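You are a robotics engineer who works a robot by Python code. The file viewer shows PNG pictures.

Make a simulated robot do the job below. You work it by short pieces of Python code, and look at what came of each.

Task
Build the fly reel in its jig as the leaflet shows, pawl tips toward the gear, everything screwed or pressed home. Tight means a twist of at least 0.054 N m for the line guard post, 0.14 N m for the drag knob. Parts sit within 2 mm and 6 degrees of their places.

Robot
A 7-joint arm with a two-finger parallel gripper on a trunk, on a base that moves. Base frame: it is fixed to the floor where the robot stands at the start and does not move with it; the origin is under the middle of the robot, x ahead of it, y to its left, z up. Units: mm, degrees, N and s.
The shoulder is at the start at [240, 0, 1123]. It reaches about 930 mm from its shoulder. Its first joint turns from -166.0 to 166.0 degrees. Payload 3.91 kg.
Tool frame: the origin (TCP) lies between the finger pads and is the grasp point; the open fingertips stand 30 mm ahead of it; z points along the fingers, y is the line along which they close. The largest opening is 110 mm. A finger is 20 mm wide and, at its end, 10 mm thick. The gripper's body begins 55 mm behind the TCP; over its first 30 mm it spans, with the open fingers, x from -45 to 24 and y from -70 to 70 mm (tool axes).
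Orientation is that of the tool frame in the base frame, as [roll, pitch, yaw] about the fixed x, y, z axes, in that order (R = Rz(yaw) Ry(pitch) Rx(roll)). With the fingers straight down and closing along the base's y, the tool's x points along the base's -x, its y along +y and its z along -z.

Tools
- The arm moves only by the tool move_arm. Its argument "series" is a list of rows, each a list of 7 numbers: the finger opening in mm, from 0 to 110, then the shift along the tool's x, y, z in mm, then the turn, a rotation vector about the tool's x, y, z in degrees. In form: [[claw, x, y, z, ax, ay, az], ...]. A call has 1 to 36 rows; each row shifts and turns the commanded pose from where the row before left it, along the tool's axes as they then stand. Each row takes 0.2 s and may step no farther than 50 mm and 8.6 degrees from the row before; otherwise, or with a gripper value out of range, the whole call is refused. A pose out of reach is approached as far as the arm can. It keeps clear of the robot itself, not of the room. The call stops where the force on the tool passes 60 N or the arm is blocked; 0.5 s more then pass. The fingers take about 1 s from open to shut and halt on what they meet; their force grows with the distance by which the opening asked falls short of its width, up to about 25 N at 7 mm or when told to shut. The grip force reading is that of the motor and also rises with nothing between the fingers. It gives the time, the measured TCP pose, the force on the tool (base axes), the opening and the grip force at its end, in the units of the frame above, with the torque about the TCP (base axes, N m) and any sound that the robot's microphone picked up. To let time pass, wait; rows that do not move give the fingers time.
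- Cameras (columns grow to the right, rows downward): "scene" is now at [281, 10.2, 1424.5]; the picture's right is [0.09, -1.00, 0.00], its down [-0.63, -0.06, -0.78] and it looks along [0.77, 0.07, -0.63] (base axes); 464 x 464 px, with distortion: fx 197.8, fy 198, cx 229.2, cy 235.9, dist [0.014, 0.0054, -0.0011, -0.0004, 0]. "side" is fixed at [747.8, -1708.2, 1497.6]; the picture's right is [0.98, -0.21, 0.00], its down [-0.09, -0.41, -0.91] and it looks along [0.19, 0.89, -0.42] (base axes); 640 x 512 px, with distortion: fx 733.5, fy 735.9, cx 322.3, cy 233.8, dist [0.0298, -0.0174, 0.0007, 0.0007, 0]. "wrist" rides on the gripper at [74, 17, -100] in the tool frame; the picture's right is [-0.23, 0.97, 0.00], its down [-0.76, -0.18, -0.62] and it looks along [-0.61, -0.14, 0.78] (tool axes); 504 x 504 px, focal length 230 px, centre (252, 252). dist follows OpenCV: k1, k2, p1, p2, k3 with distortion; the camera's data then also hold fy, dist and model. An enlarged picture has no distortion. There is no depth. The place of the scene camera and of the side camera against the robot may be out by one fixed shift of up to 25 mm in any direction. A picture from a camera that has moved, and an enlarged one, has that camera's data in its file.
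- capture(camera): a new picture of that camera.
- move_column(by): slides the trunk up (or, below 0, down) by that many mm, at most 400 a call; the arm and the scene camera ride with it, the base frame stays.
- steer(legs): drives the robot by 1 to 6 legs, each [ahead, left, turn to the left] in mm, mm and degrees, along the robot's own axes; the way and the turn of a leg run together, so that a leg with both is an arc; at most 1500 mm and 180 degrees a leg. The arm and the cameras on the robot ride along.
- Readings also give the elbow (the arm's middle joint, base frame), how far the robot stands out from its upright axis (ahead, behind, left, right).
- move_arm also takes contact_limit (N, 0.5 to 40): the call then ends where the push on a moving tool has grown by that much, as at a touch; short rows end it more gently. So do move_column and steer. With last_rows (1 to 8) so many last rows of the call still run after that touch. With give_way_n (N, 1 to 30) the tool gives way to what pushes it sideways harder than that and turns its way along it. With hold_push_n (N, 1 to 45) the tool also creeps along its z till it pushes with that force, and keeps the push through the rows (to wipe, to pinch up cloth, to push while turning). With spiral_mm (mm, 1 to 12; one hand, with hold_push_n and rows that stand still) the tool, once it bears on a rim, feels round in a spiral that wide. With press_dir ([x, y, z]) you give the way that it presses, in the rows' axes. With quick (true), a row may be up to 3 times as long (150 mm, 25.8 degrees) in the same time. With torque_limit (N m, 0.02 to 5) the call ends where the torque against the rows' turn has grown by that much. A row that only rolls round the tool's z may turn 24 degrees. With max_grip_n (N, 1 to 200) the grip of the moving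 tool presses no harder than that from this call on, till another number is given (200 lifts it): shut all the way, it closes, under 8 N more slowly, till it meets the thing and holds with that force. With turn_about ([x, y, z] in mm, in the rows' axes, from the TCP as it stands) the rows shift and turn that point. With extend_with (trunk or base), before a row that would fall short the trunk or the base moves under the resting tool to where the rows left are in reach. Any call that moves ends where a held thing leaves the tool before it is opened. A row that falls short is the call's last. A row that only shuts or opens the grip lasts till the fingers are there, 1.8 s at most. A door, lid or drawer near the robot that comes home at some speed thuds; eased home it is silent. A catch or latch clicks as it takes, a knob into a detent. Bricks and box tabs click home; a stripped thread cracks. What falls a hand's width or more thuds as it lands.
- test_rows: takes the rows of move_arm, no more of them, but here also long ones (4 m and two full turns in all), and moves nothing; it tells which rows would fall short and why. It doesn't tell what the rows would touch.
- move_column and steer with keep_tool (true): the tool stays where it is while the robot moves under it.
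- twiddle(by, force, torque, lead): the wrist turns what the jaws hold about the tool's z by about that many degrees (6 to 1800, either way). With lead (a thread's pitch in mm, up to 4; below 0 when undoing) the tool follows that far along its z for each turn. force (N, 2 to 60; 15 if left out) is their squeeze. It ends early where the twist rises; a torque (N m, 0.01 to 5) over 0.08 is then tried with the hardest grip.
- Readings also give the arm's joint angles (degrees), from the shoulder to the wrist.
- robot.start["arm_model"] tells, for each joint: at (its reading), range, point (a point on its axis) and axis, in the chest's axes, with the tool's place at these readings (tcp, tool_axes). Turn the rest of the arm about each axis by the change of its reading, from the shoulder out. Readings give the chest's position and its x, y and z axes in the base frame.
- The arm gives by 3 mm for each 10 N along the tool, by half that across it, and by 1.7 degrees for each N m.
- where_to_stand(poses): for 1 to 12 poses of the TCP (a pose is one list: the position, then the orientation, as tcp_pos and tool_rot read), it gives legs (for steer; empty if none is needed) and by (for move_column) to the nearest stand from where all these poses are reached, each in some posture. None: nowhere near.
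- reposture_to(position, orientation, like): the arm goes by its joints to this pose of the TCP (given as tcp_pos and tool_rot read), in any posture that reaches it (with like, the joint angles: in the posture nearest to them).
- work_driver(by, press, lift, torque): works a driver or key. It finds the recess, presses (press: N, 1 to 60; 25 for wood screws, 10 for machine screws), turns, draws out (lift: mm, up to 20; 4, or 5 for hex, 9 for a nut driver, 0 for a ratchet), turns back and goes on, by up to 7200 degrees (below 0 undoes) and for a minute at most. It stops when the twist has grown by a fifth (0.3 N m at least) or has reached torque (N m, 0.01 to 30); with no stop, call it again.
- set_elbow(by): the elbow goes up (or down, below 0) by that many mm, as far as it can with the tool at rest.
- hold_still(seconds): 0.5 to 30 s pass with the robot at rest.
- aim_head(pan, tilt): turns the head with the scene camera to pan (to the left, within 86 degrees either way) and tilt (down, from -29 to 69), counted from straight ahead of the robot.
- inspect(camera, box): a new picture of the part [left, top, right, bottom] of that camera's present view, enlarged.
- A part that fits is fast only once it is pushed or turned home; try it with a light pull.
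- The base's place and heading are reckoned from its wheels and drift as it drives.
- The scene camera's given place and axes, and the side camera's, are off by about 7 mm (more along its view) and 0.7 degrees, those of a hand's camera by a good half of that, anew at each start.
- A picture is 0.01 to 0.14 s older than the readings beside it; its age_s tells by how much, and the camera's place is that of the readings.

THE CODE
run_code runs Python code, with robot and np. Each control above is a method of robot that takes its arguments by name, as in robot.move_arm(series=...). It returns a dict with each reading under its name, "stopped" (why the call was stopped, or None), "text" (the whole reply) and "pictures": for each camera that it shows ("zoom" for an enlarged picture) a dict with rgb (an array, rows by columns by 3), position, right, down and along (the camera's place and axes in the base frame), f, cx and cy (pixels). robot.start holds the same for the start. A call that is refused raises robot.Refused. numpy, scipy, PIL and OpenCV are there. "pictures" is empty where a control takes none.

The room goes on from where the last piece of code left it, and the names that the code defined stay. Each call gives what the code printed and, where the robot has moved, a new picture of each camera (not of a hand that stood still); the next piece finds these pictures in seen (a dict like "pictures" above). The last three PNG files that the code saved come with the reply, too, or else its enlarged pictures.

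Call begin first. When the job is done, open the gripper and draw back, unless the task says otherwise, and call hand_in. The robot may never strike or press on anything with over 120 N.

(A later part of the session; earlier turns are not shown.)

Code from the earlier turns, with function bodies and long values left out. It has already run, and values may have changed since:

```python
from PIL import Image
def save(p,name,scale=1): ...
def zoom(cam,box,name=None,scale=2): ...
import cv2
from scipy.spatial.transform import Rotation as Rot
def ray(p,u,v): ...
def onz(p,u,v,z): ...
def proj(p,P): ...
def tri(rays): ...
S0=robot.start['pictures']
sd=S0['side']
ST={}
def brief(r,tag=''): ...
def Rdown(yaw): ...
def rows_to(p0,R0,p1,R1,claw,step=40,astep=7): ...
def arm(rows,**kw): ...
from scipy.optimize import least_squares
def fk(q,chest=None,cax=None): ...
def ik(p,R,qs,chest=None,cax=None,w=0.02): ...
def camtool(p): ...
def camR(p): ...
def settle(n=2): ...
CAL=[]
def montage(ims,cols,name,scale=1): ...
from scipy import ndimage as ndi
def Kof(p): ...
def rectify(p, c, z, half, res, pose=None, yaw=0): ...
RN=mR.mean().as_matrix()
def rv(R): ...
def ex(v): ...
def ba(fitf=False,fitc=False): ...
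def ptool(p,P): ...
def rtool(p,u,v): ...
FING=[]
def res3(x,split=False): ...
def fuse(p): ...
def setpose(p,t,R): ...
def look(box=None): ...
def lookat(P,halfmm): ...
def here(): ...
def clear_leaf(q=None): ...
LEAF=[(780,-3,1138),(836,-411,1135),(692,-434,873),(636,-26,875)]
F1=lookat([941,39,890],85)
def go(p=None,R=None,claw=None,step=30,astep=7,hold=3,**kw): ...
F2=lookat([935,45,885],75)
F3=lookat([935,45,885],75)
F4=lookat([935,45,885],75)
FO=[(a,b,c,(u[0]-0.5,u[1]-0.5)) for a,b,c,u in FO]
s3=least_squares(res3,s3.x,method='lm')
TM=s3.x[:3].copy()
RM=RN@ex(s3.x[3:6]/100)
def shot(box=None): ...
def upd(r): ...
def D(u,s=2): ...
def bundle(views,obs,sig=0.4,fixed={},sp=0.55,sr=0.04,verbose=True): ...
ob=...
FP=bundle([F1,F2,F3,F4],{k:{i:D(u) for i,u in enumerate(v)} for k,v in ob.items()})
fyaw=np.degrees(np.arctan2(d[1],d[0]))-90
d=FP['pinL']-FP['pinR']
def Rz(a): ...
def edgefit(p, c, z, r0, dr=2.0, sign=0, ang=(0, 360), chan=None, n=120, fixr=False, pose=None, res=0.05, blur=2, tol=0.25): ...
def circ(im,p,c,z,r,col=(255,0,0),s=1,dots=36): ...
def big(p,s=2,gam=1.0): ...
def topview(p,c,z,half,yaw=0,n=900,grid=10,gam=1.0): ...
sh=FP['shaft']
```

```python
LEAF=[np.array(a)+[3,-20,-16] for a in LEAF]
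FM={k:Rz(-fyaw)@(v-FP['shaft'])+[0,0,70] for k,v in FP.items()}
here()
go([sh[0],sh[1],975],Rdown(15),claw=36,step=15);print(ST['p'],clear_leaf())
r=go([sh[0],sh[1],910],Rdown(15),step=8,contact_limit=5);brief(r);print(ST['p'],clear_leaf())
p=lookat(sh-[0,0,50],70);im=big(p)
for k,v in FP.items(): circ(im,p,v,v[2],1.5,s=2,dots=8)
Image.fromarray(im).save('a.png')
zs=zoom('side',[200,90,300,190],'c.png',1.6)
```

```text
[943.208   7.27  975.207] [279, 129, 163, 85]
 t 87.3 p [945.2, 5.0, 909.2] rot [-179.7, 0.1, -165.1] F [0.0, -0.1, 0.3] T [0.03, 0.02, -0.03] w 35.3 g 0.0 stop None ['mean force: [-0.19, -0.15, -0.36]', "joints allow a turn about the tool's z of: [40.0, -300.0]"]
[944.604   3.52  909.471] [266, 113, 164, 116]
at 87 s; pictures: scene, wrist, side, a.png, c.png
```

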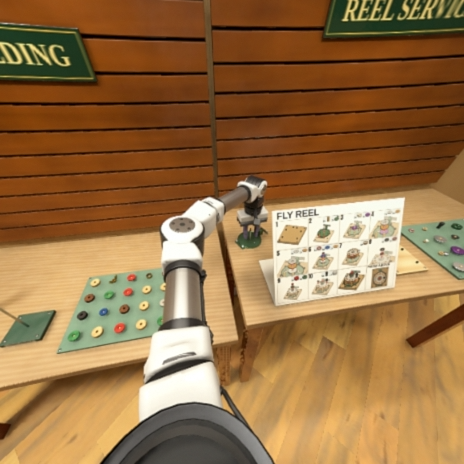

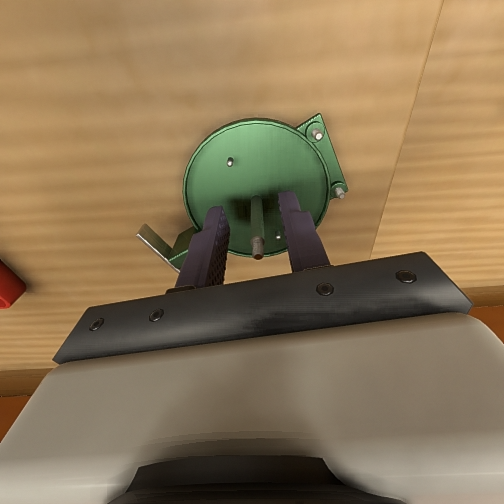

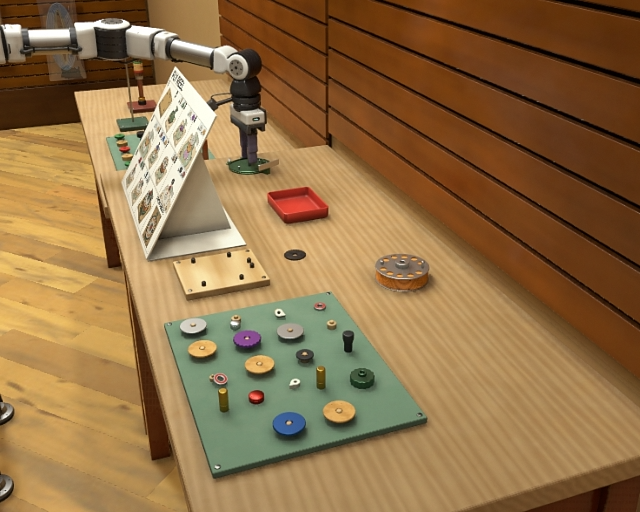

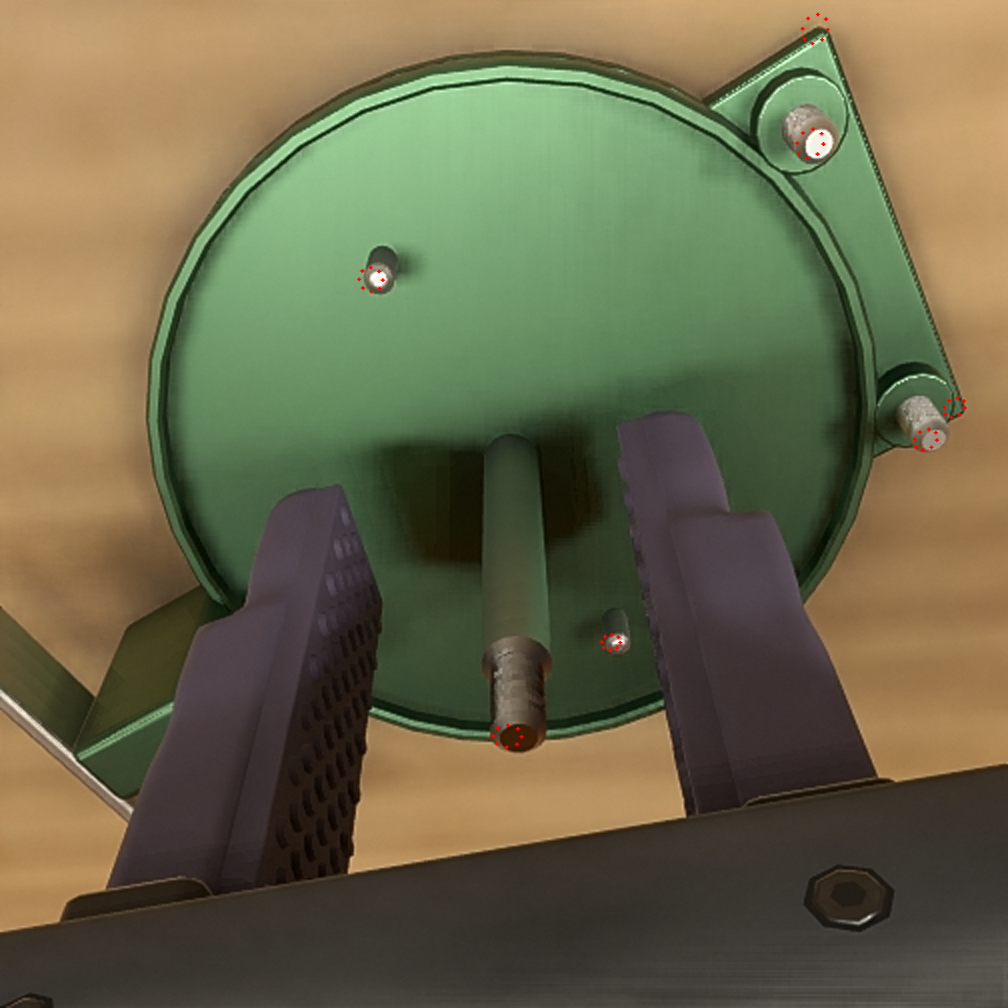

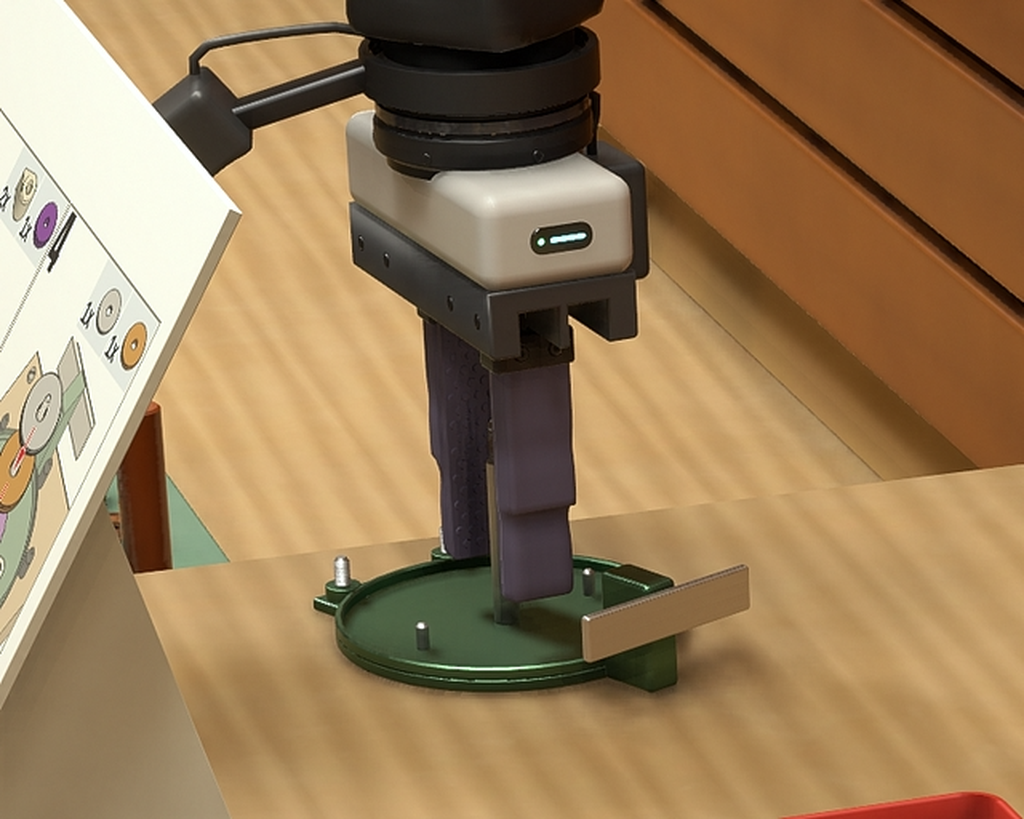

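```python
def rel(d=(0,0,0),rot=(0,0,0),claw=None,hold=3,n=1,**kw):
    # shift in base axes, turn (rotvec, deg) in base axes
    if claw is not None: ST['claw']=claw
    R=ST['R'];a=R.T@np.array(d,float)/n;b=R.T@np.array(rot,float)/n
    r=arm([[float(ST['claw']),*map(float,a),*map(float,b)]]*n+[[float(ST['claw']),0,0,0,0,0,0]]*hold,**kw)
    if r['stopped']: print('STOPPED',r['stopped'])
    here();return r
def grip(w,hold=3,**kw):
    ST['claw']=w;r=arm([[float(w),0,0,0,0,0,0]]*(1+hold),**kw);here();return r
rel([-0.3,1.9,0])
brief(grip(13));brief(grip(0,max_grip_n=200))
brief(rel([0,0,20],n=5))
p=lookat(ST['p']-[0,0,35],70);save(p,'a.png',2);FH=p
zs=zoom('side',[200,90,300,190],'c.png',1.6)
```

```text
t 89.8 p [945.4, 7.4, 910.8] rot [180.0, 0.0, -165.1] F [-0.1, -0.5, 0.3] T [0.04, 0.04, 0.01] w 13.2 g 0.1 stop None ['mean force: [0.03, -0.12, 0.06]', "joints allow a turn about the tool's z of: [40.0, -300.0]"]
 t 91.2 p [945.4, 7.4, 910.8] rot [-179.9, 0.0, -165.1] F [0.1, -1.3, -0.5] T [-0.01, 0.0, -0.01] w 7.0 g 25.1 stop None ['mean force: [-0.1, 0.03, -0.13]', "joints allow a turn about the tool's z of: [40.0, -300.0]"]
 t 92.9 p [944.0, 5.6, 929.8] rot [180.0, 0.0, -165.1] F [0.3, 0.0, -1.0] T [-0.01, 0.02, 0.03] w 7.0 g 25.0 stop None ['mean force: [0.23, 0.06, -1.42]', "joints allow a turn about the tool's z of: [40.0, -300.0]"]
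at 93 s; pictures: scene, wrist, side, a.png, c.png
```

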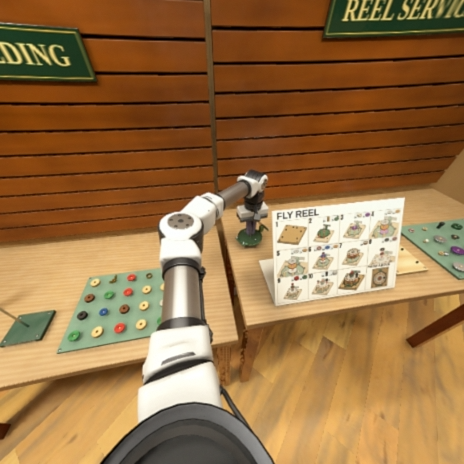

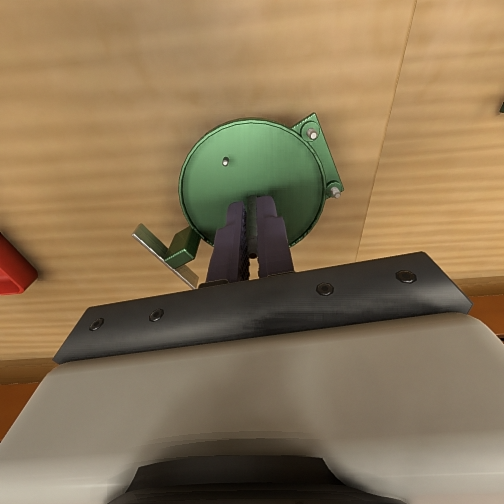

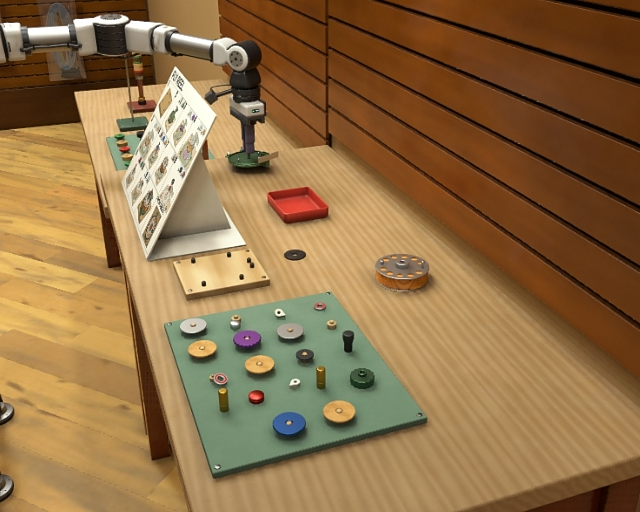

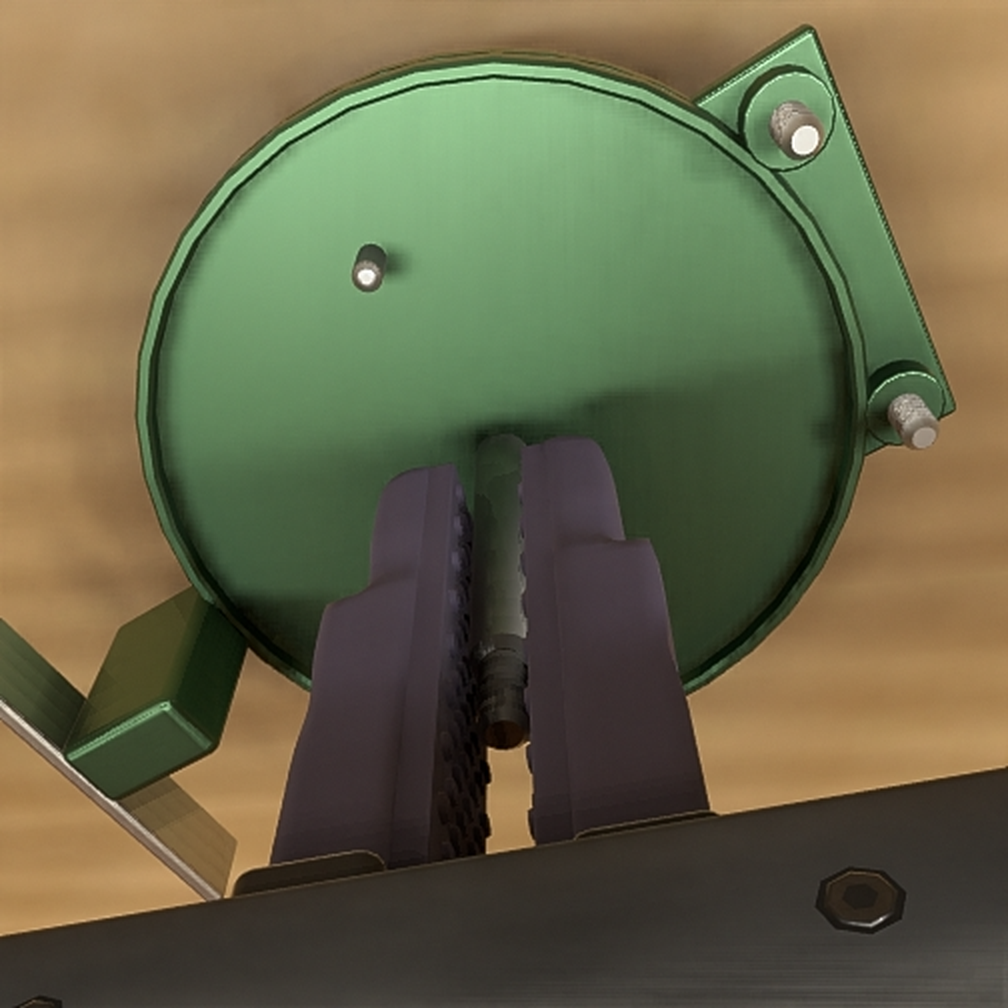

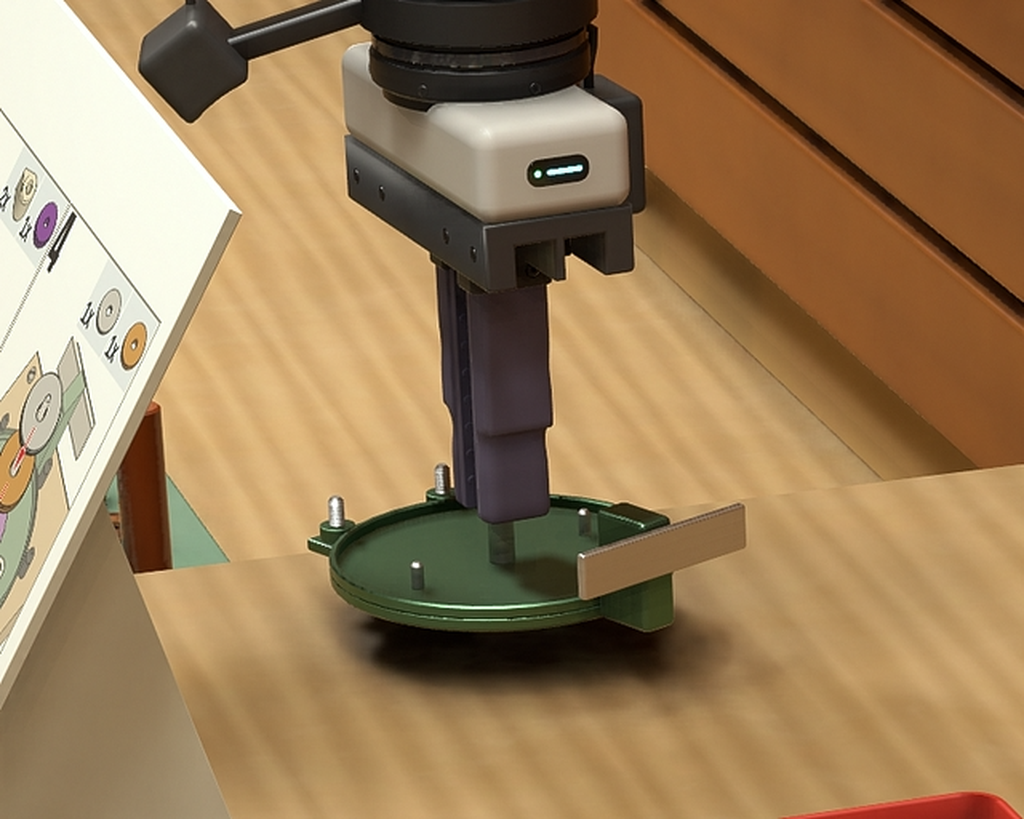

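```python
TH=8.3
U=np.array([np.cos(np.radians(TH)),np.sin(np.radians(TH)),0]);V=np.array([-U[1],U[0],0]);Z=np.array([0,0,1.])
def uv(u,v,z): return u*U+v*V+z*Z
go([935,120,990],Rdown(15),step=15);print(clear_leaf())
go([800,230,1080],Rdown(35),step=20);print(clear_leaf())
go(uv(570,190,1130),Rdown(65),step=20);print(ST['p'],clear_leaf(),ST['r']['joint angles'],ST['r']['elbow'],ST['r']['gripper_width'])
robot.aim_head(pan=-35,tilt=50)
```

```text
[364, 211, 208, 154]
[482, 300, 254, 240]
[ 539.088  267.437 1129.646] [486, 435, 382, 390] [-93.5, 107.2, 61.4, 137.2, 57.3, 95.3, 73.3] [254.3, 481.4, 1283.4] 7.0
at 103 s; pictures: scene, wrist, side
```

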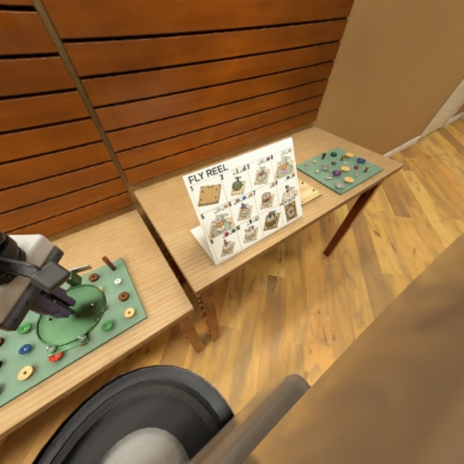

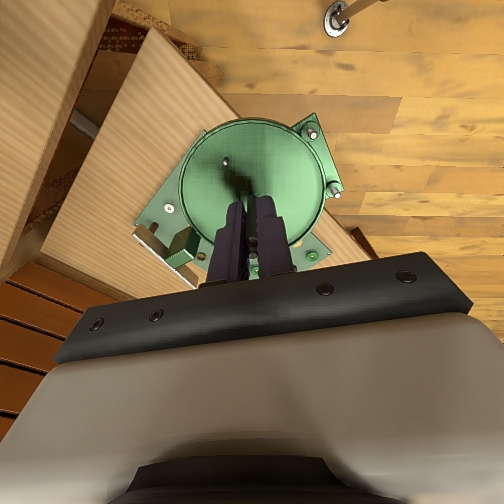

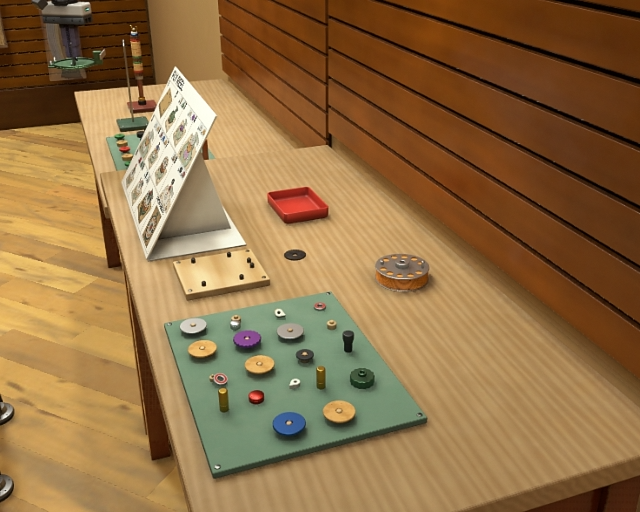

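```python
print(onz(S0['wrist'],134,16,20),onz(S0['wrist'],218,-3,20),onz(seen['wrist'],338,18,20),onz(sd,3,412,36),onz(sd,3,487,36))
r=ST['r'];print(r['robot x, y, heading'],r['chest position'],r['stands out'])
zoom('wrist',[280,0,400,120],'a.png',1.2);zoom('side',[0,380,140,512],'b.png',1)
_fk=fk
def stance(u,v,zc=1158):
    return uv(u+142,v,zc),Rz(TH)
def clear_leaf2(q,ch):
    p,R,pts=_fk(q,*ch);L=LEAF;out=[]
    S=np.array([L[0]+(L[1]-L[0])*a+(L[3]-L[0])*b for a in np.linspace(0,1,40) for b in np.linspace(0,1,30)])
    for a,b in ((pts[1],pts[3]),(pts[3],pts[5]),(pts[5],p-55*R[:,2]),(p+R@[85,20,-115],p+R@[85,20,-114])):
        d=b-a;t=np.clip((S-a)@d/(d@d),0,1);out.append(int(np.linalg.norm(S-a-t[:,None]*d,axis=1).min()))
    return out
T=dict(jig=uv(715,-657,915),postL=uv(662,-636,930),spool=uv(1040,-777,900),m1=uv(650,-830,900),m3=uv(860,-1080,900),m4=uv(650,-1100,900))
for vb in (-800,-900):
  for name,qs in (('left',[-60,100,100,100,80,80,80]),('right',[60,100,-100,100,-80,80,100]),('rightflip',[60,100,-100,100,100,-80,-60])):
    for k,P in T.items():
        ch=stance(67,vb);q,e=ik(P,Rdown(98),np.array(qs,float),*ch);print(vb,name,k,q.round(0),round(e,1),clear_leaf2(q,ch))
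```

```text
[ 122.002 -164.884   20.   ] [148.166 161.378  20.   ] [149.728 286.859  20.   ] [174.806 307.588  36.   ] [229.514 -28.163  36.   ]
[51.6, 111.0, 8.1] [191.4, 131.2, 1159.7] [564.0, 340.0, 416.0, 340.0]
-800 left jig [-76. 101. 103. 118.  86.  73.  51.] 0.0 [348, 117, 108, 194]
-800 left postL [-86. 103. 101. 126.  85.  73.  52.] 0.0 [406, 133, 91, 187]
-800 left spool [ -7.  87. 101.  11.  80.  83.  86.] 6.9 [257, 237, 348, 411]
-800 left m1 [-60.  97. 102. 134.  94.  76.  17.] 0.0 [255, 210, 282, 372]
-800 left m3 [ -9.  93. 103.  73.  83.  79.  27.] 0.0 [257, 257, 540, 627]
-800 left m4 [-14.  95. 101. 113.  90.  78.  -8.] 0.0 [231, 231, 551, 640]
-800 right jig [  38.   99. -101.  118.  -87.   76.  169.] 0.0 [459, 118, 108, 194]
-800 right postL [  29.  124. -115.  126.  -71.   52.  172.] 2.2 [459, 132, 91, 187]
-800 right spool [   4.   87. -101.   11.  -80.   83.   98.] 6.9 [258, 238, 348, 411]
-800 right m1 [  70.   98. -103.  134.  -93.   75.  154.] 0.0 [489, 297, 282, 372]
-800 right m3 [  62.   94. -104.   73.  -82.   78.  100.] 0.0 [489, 537, 540, 627]
-800 right m4 [  95.  101. -106.  113.  -85.   71.  106.] 0.0 [489, 560, 551, 640]
-800 rightflip jig [  38.   98. -101.  118.   92.  -76.  -11.] 0.0 [458, 118, 108, 194]
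-800 rightflip postL [ 37. 100. -99. 126.  93. -77.  -2.] 0.0 [456, 133, 91, 187]
-800 rightflip spool [   4.   87. -100.   11.   99.  -83.  -82.] 7.0 [258, 238, 348, 411]
-800 rightflip m1 [  70.   99. -103.  134.   87.  -74.  -26.] 0.0 [489, 297, 282, 372]
-800 rightflip m3 [  62.   94. -104.   73.   98.  -78.  -80.] 0.0 [489, 537, 540, 627]
-800 rightflip m4 [  95.  101. -105.  113.   94.  -72.  -74.] 0.0 [489, 560, 551, 640]
-900 left jig [-84. 101. 104. 109.  84.  74.  67.] 0.0 [384, 118, 108, 194]
-900 left postL [-93. 103. 102. 116.  83.  74.  70.] 0.0 [440, 133, 91, 187]
-900 left spool [-15.  87. 102.  11.  79.  82.  94.] 13.8 [307, 271, 343, 409]
-900 left m1 [-76.  99. 104. 133.  93.  74.  34.] 0.0 [339, 260, 282, 372]
-900 left m3 [-23.  95. 103.  84.  84.  77.  30.] 0.0 [276, 276, 540, 627]
-900 left m4 [-31.  95. 101. 124.  92.  78.  -3.] 0.0 [246, 246, 551, 640]
-900 right jig [  16.  115. -116.  109.  -71.   59.  172.] 0.0 [469, 118, 108, 194]
-900 right postL [  11.  124. -121.  114.  -62.   52.  172.] 10.7 [465, 126, 90, 185]
-900 right spool [  -4.   87. -101.   11.  -80.   82.  105.] 13.8 [308, 271, 343, 409]
-900 right m1 [  53.   96. -102.  133.  -94.   77.  170.] 0.0 [547, 297, 282, 372]
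-900 right m3 [  59.   96. -104.   84.  -83.   76.  114.] 0.0 [547, 540, 540, 627]
-900 right m4 [  90.  101. -105.  124.  -89.   71.  123.] 0.0 [547, 560, 551, 640]
-900 rightflip jig [  22.   97. -101.  109.   93.  -77.   -4.] 0.0 [476, 118, 108, 194]
-900 rightflip postL [  20.  100. -100.  116.   94.  -77.    5.] 0.0 [464, 133, 91, 187]
-900 rightflip spool [  -4.   87. -100.   11.   98.  -82.  -75.] 13.9 [308, 271, 343, 409]
-900 rightflip m1 [  53.   96. -102.  133.   86.  -77.  -10.] 0.0 [547, 297, 282, 372]
-900 rightflip m3 [  59.   95. -104.   84.   97.  -77.  -66.] 0.0 [547, 540, 540, 627]
-900 rightflip m4 [  90.  101. -105.  124.   91.  -71.  -57.] 0.0 [547, 560, 551, 640]
at 103 s; pictures: a.png, b.png
```

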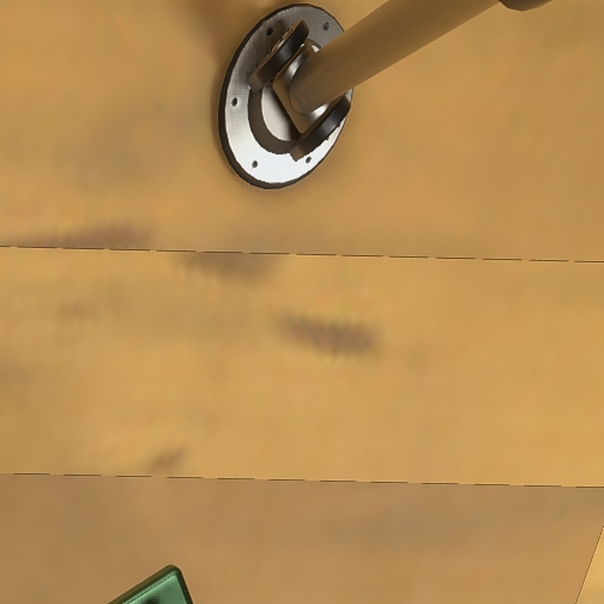

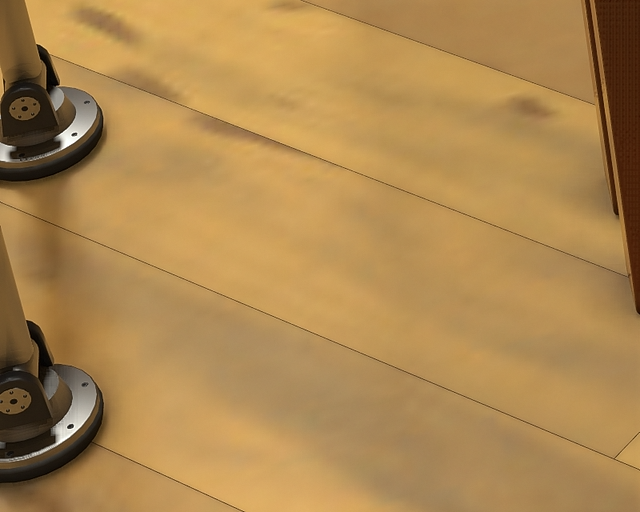

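```python
r=upd(robot.steer(legs=[[0,-480,0]]));brief(r);print(r['robot x, y, heading'])
if not r['stopped']:
    r=upd(robot.steer(legs=[[0,-480,0]]));brief(r);print(r['robot x, y, heading'])
robot.aim_head(pan=8,tilt=48)
here();print(ST['p'],clear_leaf())
zoom('scene',[100,130,380,410],'a.png',2)
```

```text
t 107.3 p [606.5, -212.7, 1129.3] rot [-180.0, -0.1, -114.2] F [1.0, -0.4, -1.1] T [-0.02, 0.06, 0.02] w 7.0 g 24.8 stop None []
[122.8, -374.6, 9.0]
 t 111.3 p [679.3, -684.4, 1130.3] rot [-180.0, 0.0, -114.2] F [-1.0, -0.6, -2.6] T [-0.04, 0.02, 0.0] w 7.0 g 25.2 stop None []
[196.6, -848.7, 8.7]
[ 678.764 -684.48  1129.944] [464, 365, 304, 406]
at 113 s; pictures: scene, wrist, side, a.png
```

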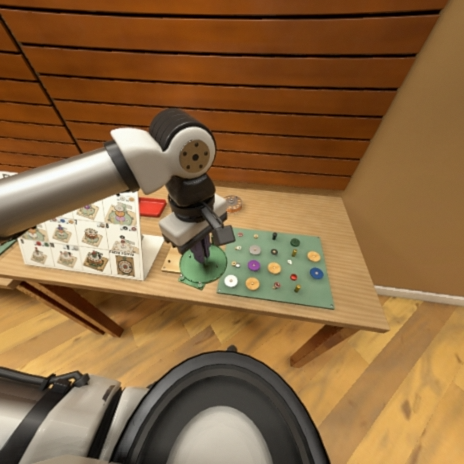

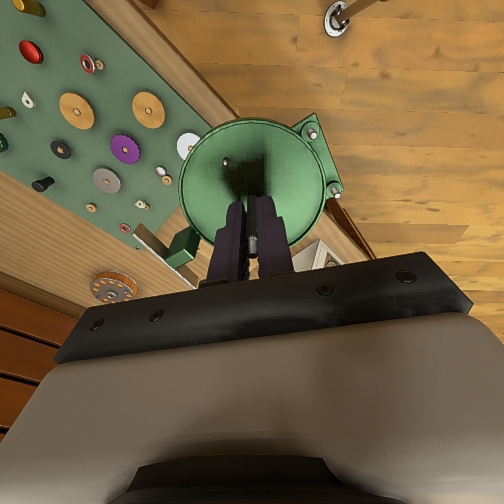

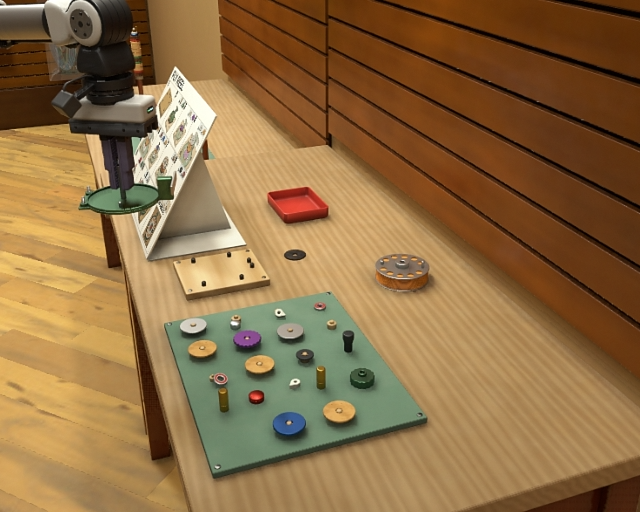

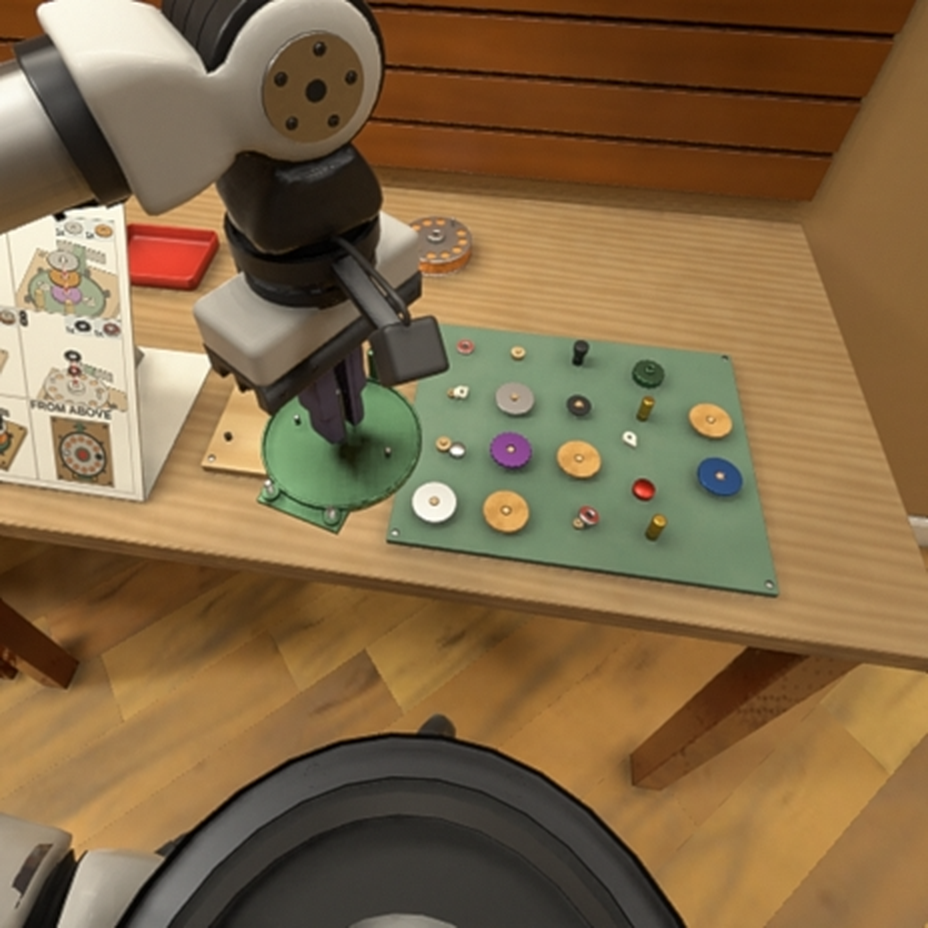

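```python
JC=uv(715,-657,867)
def plan(P,yaw):
    q,e=ik(np.array(P,float),Rdown(yaw),np.array(ST['r']['joint angles']));return q.round(0),round(e,1),clear_leaf(q)
for P,y in ((uv(830,-740,1080),8),(uv(830,-700,1050),8),(uv(760,-760,1030),8),(uv(800,-760,1030),8)): print(plan(P,y))
go(uv(700,-780,1100),Rdown(40),step=20)
go(uv(800,-780,1080),Rdown(8),step=20);print(clear_leaf(),ST['r']['elbow'])
J0=look();save(J0,'a.png',2)
```

```text
(array([-60., 101.,  82.,  92.,  79.,  98., 147.]), np.float64(0.0), [278, 201, 202, 188])
(array([-63.,  99.,  85.,  91.,  81.,  95., 152.]), np.float64(0.0), [283, 169, 164, 141])
(array([-68.,  98.,  84., 110.,  81.,  93., 138.]), np.float64(0.0), [304, 205, 212, 213])
(array([-63.,  98.,  85., 102.,  81.,  93., 141.]), np.float64(0.0), [279, 191, 214, 200])
[276, 217, 235, 230] [587.0, -490.4, 1224.5]
at 117 s; pictures: scene, wrist, side, a.png
```

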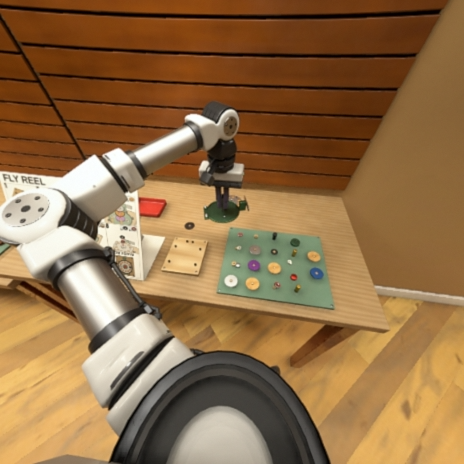

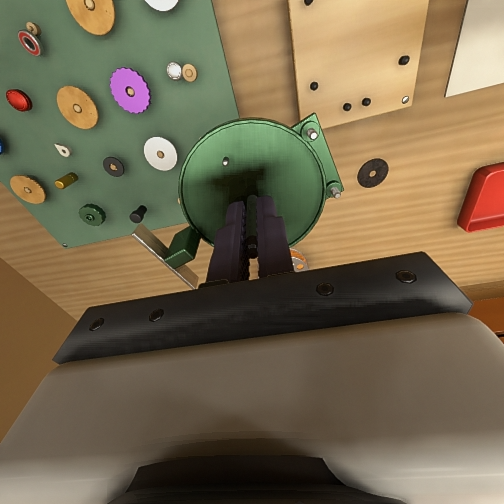

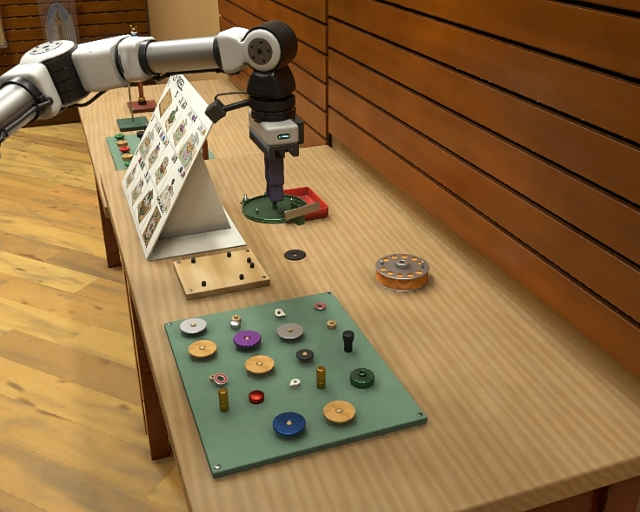

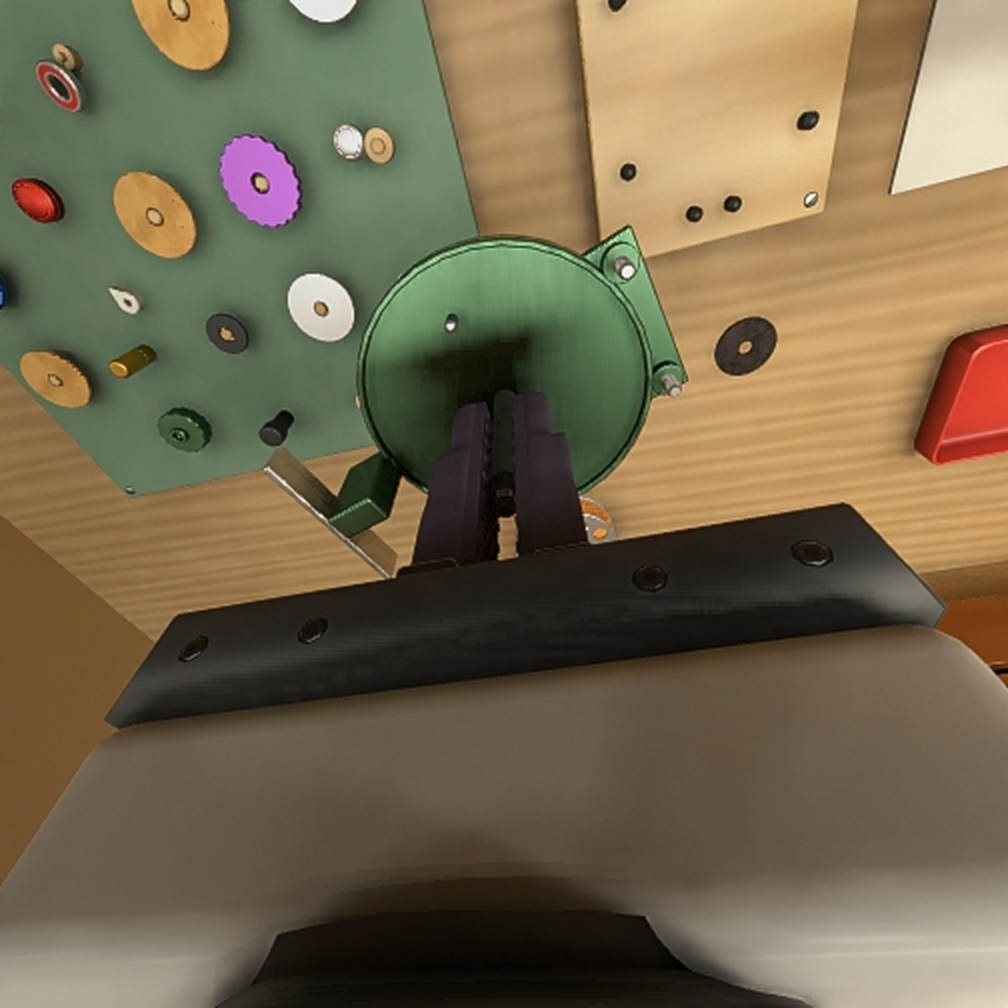

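```python
def tuv(P): return np.array([P@U,P@V,P[2]])
for nm,u,z in (('screwBL',(811,199),867),('leafback',(890,194),857),('pinBR',(628,172),875),('pinBL',(808,120),875),('pinFR',(617,2),875)): print(nm,tuv(onz(J0,*D(u),z)))
JV=[]
for P,y in ((uv(765,-790,1060),8),(uv(715,-800,1040),8),(uv(600,-740,1040),60)):
    print(plan(P,y));go(P,Rdown(y),step=20)
    JV.append(lookat(uv(720,-657,867),110))
for p,n in zip(JV,'abc'): save(p,n+'.png',2)
```

```text
screwBL [ 796.623 -596.888  867.   ]
leafback [ 807.107 -546.429  857.   ]
pinBR [ 758.176 -700.813  875.   ]
pinBL [ 757.846 -608.501  875.   ]
pinFR [ 692.519 -701.33   875.   ]
(array([-64.,  98.,  80., 110.,  79.,  97., 134.]), np.float64(0.0), [288, 223, 242, 244])
(array([-69.,  97.,  80., 120.,  79.,  95., 129.]), np.float64(0.0), [307, 240, 254, 269])
(array([-93.,  99.,  77., 137.,  74.,  91.,  83.]), np.float64(0.0), [438, 284, 234, 332])
at 122 s; pictures: scene, wrist, side, a.png, b.png, c.png
```

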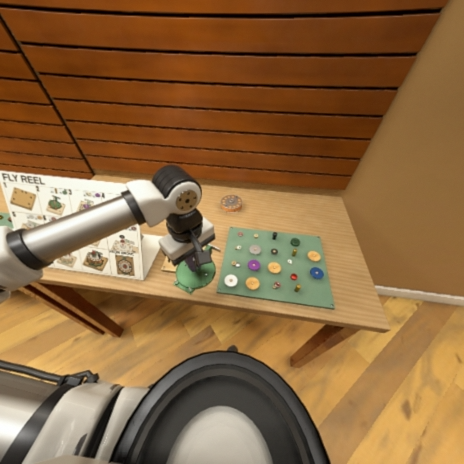

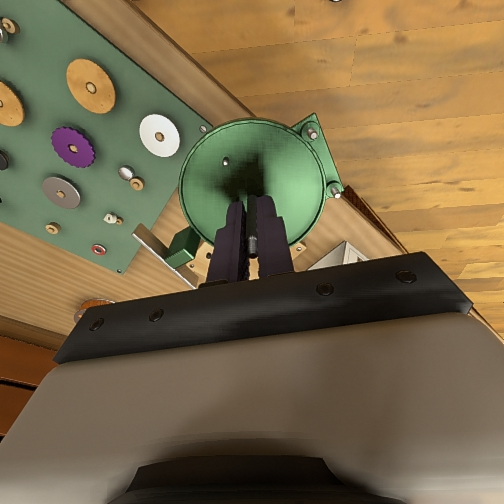

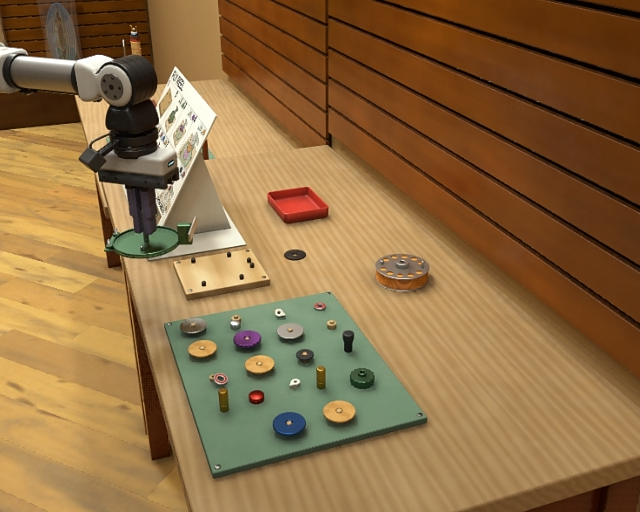

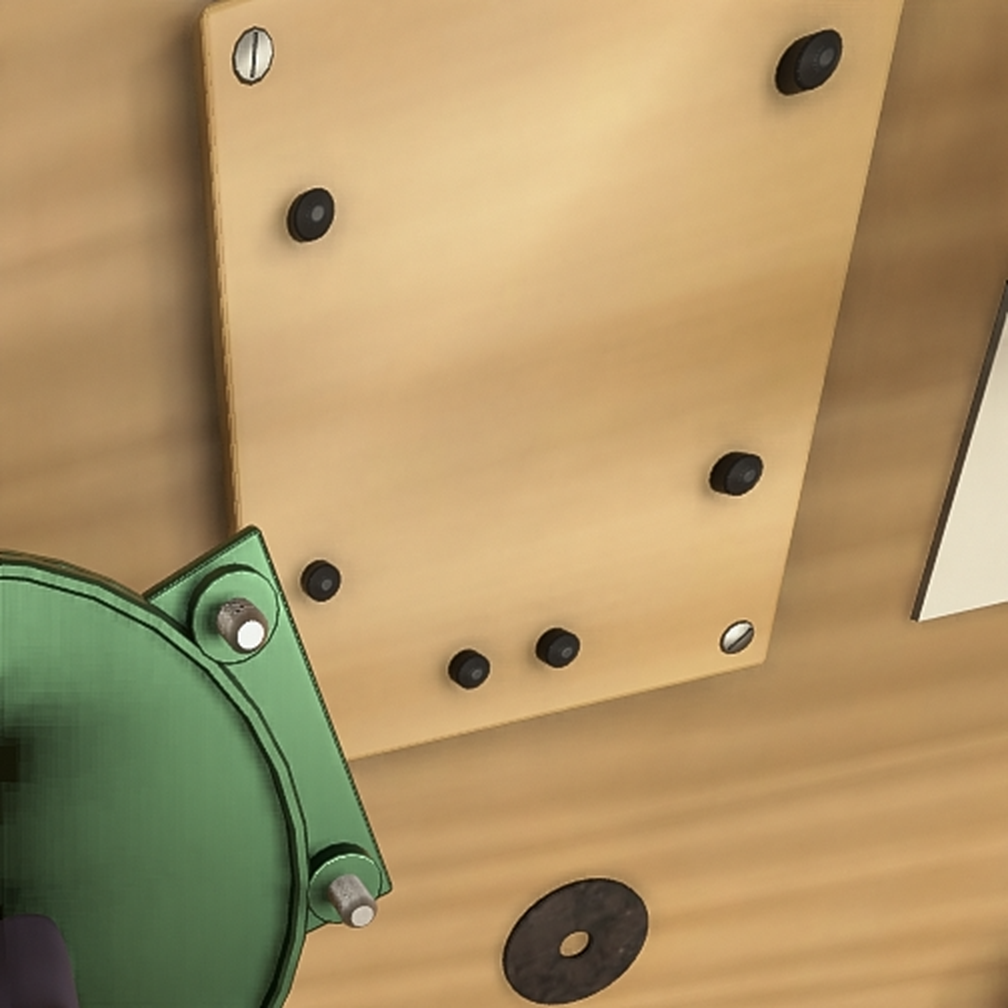

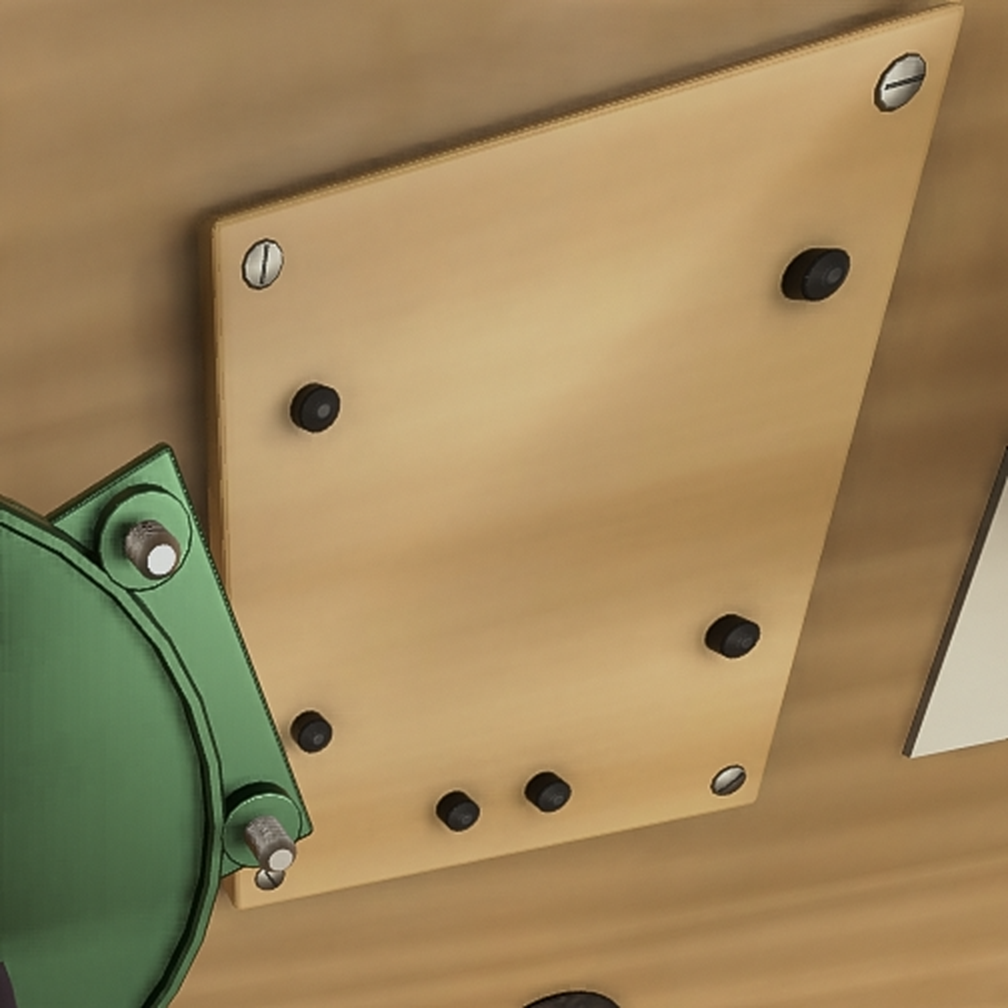

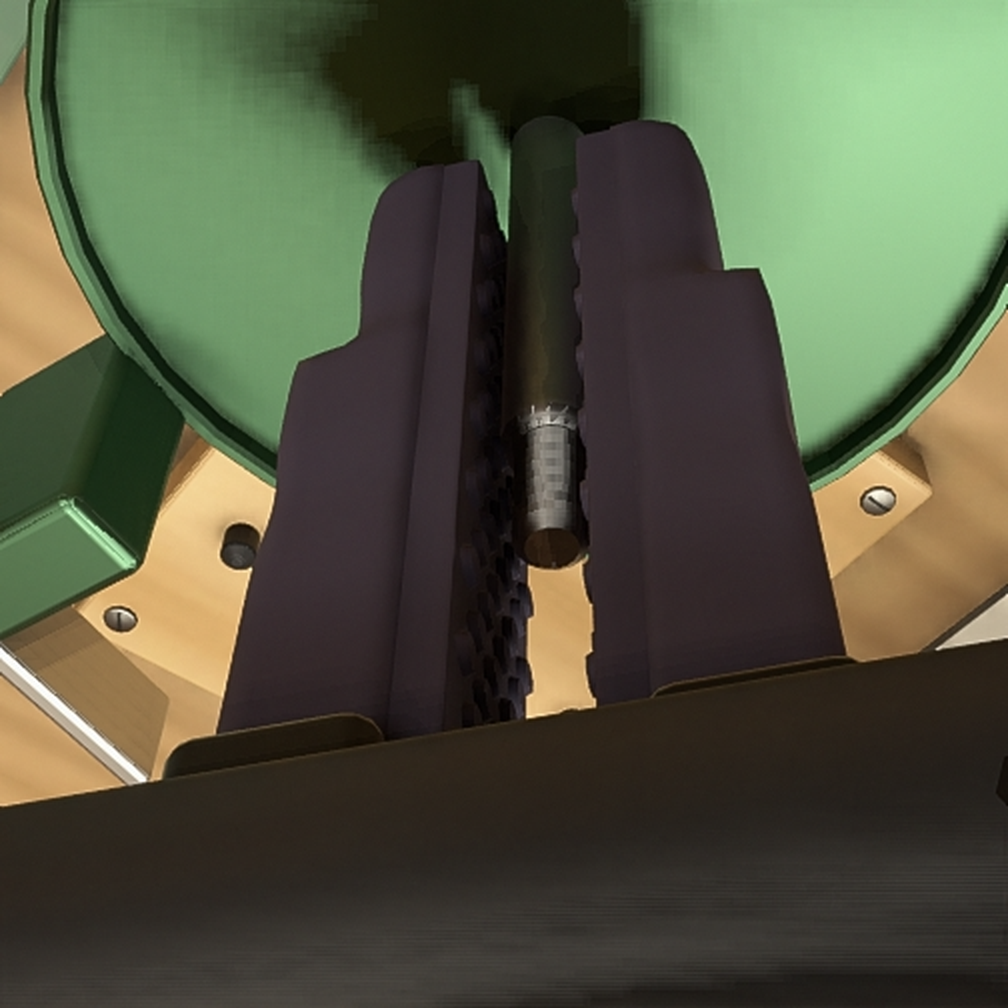

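```python
go(uv(740,-780,1040),Rdown(70),step=20)
P=uv(870,-690,1030);print(plan(P,80))
go(P,Rdown(80),step=20);print(clear_leaf())
JV.append(lookat(uv(725,-657,867),110));save(JV[-1],'a.png',2)
```

```text
(array([-58., 100.,  90.,  81.,  80.,  91.,  85.]), np.float64(0.0), [263, 152, 175, 225])
[265, 153, 173, 224]
at 126 s; pictures: scene, wrist, side, a.png
```

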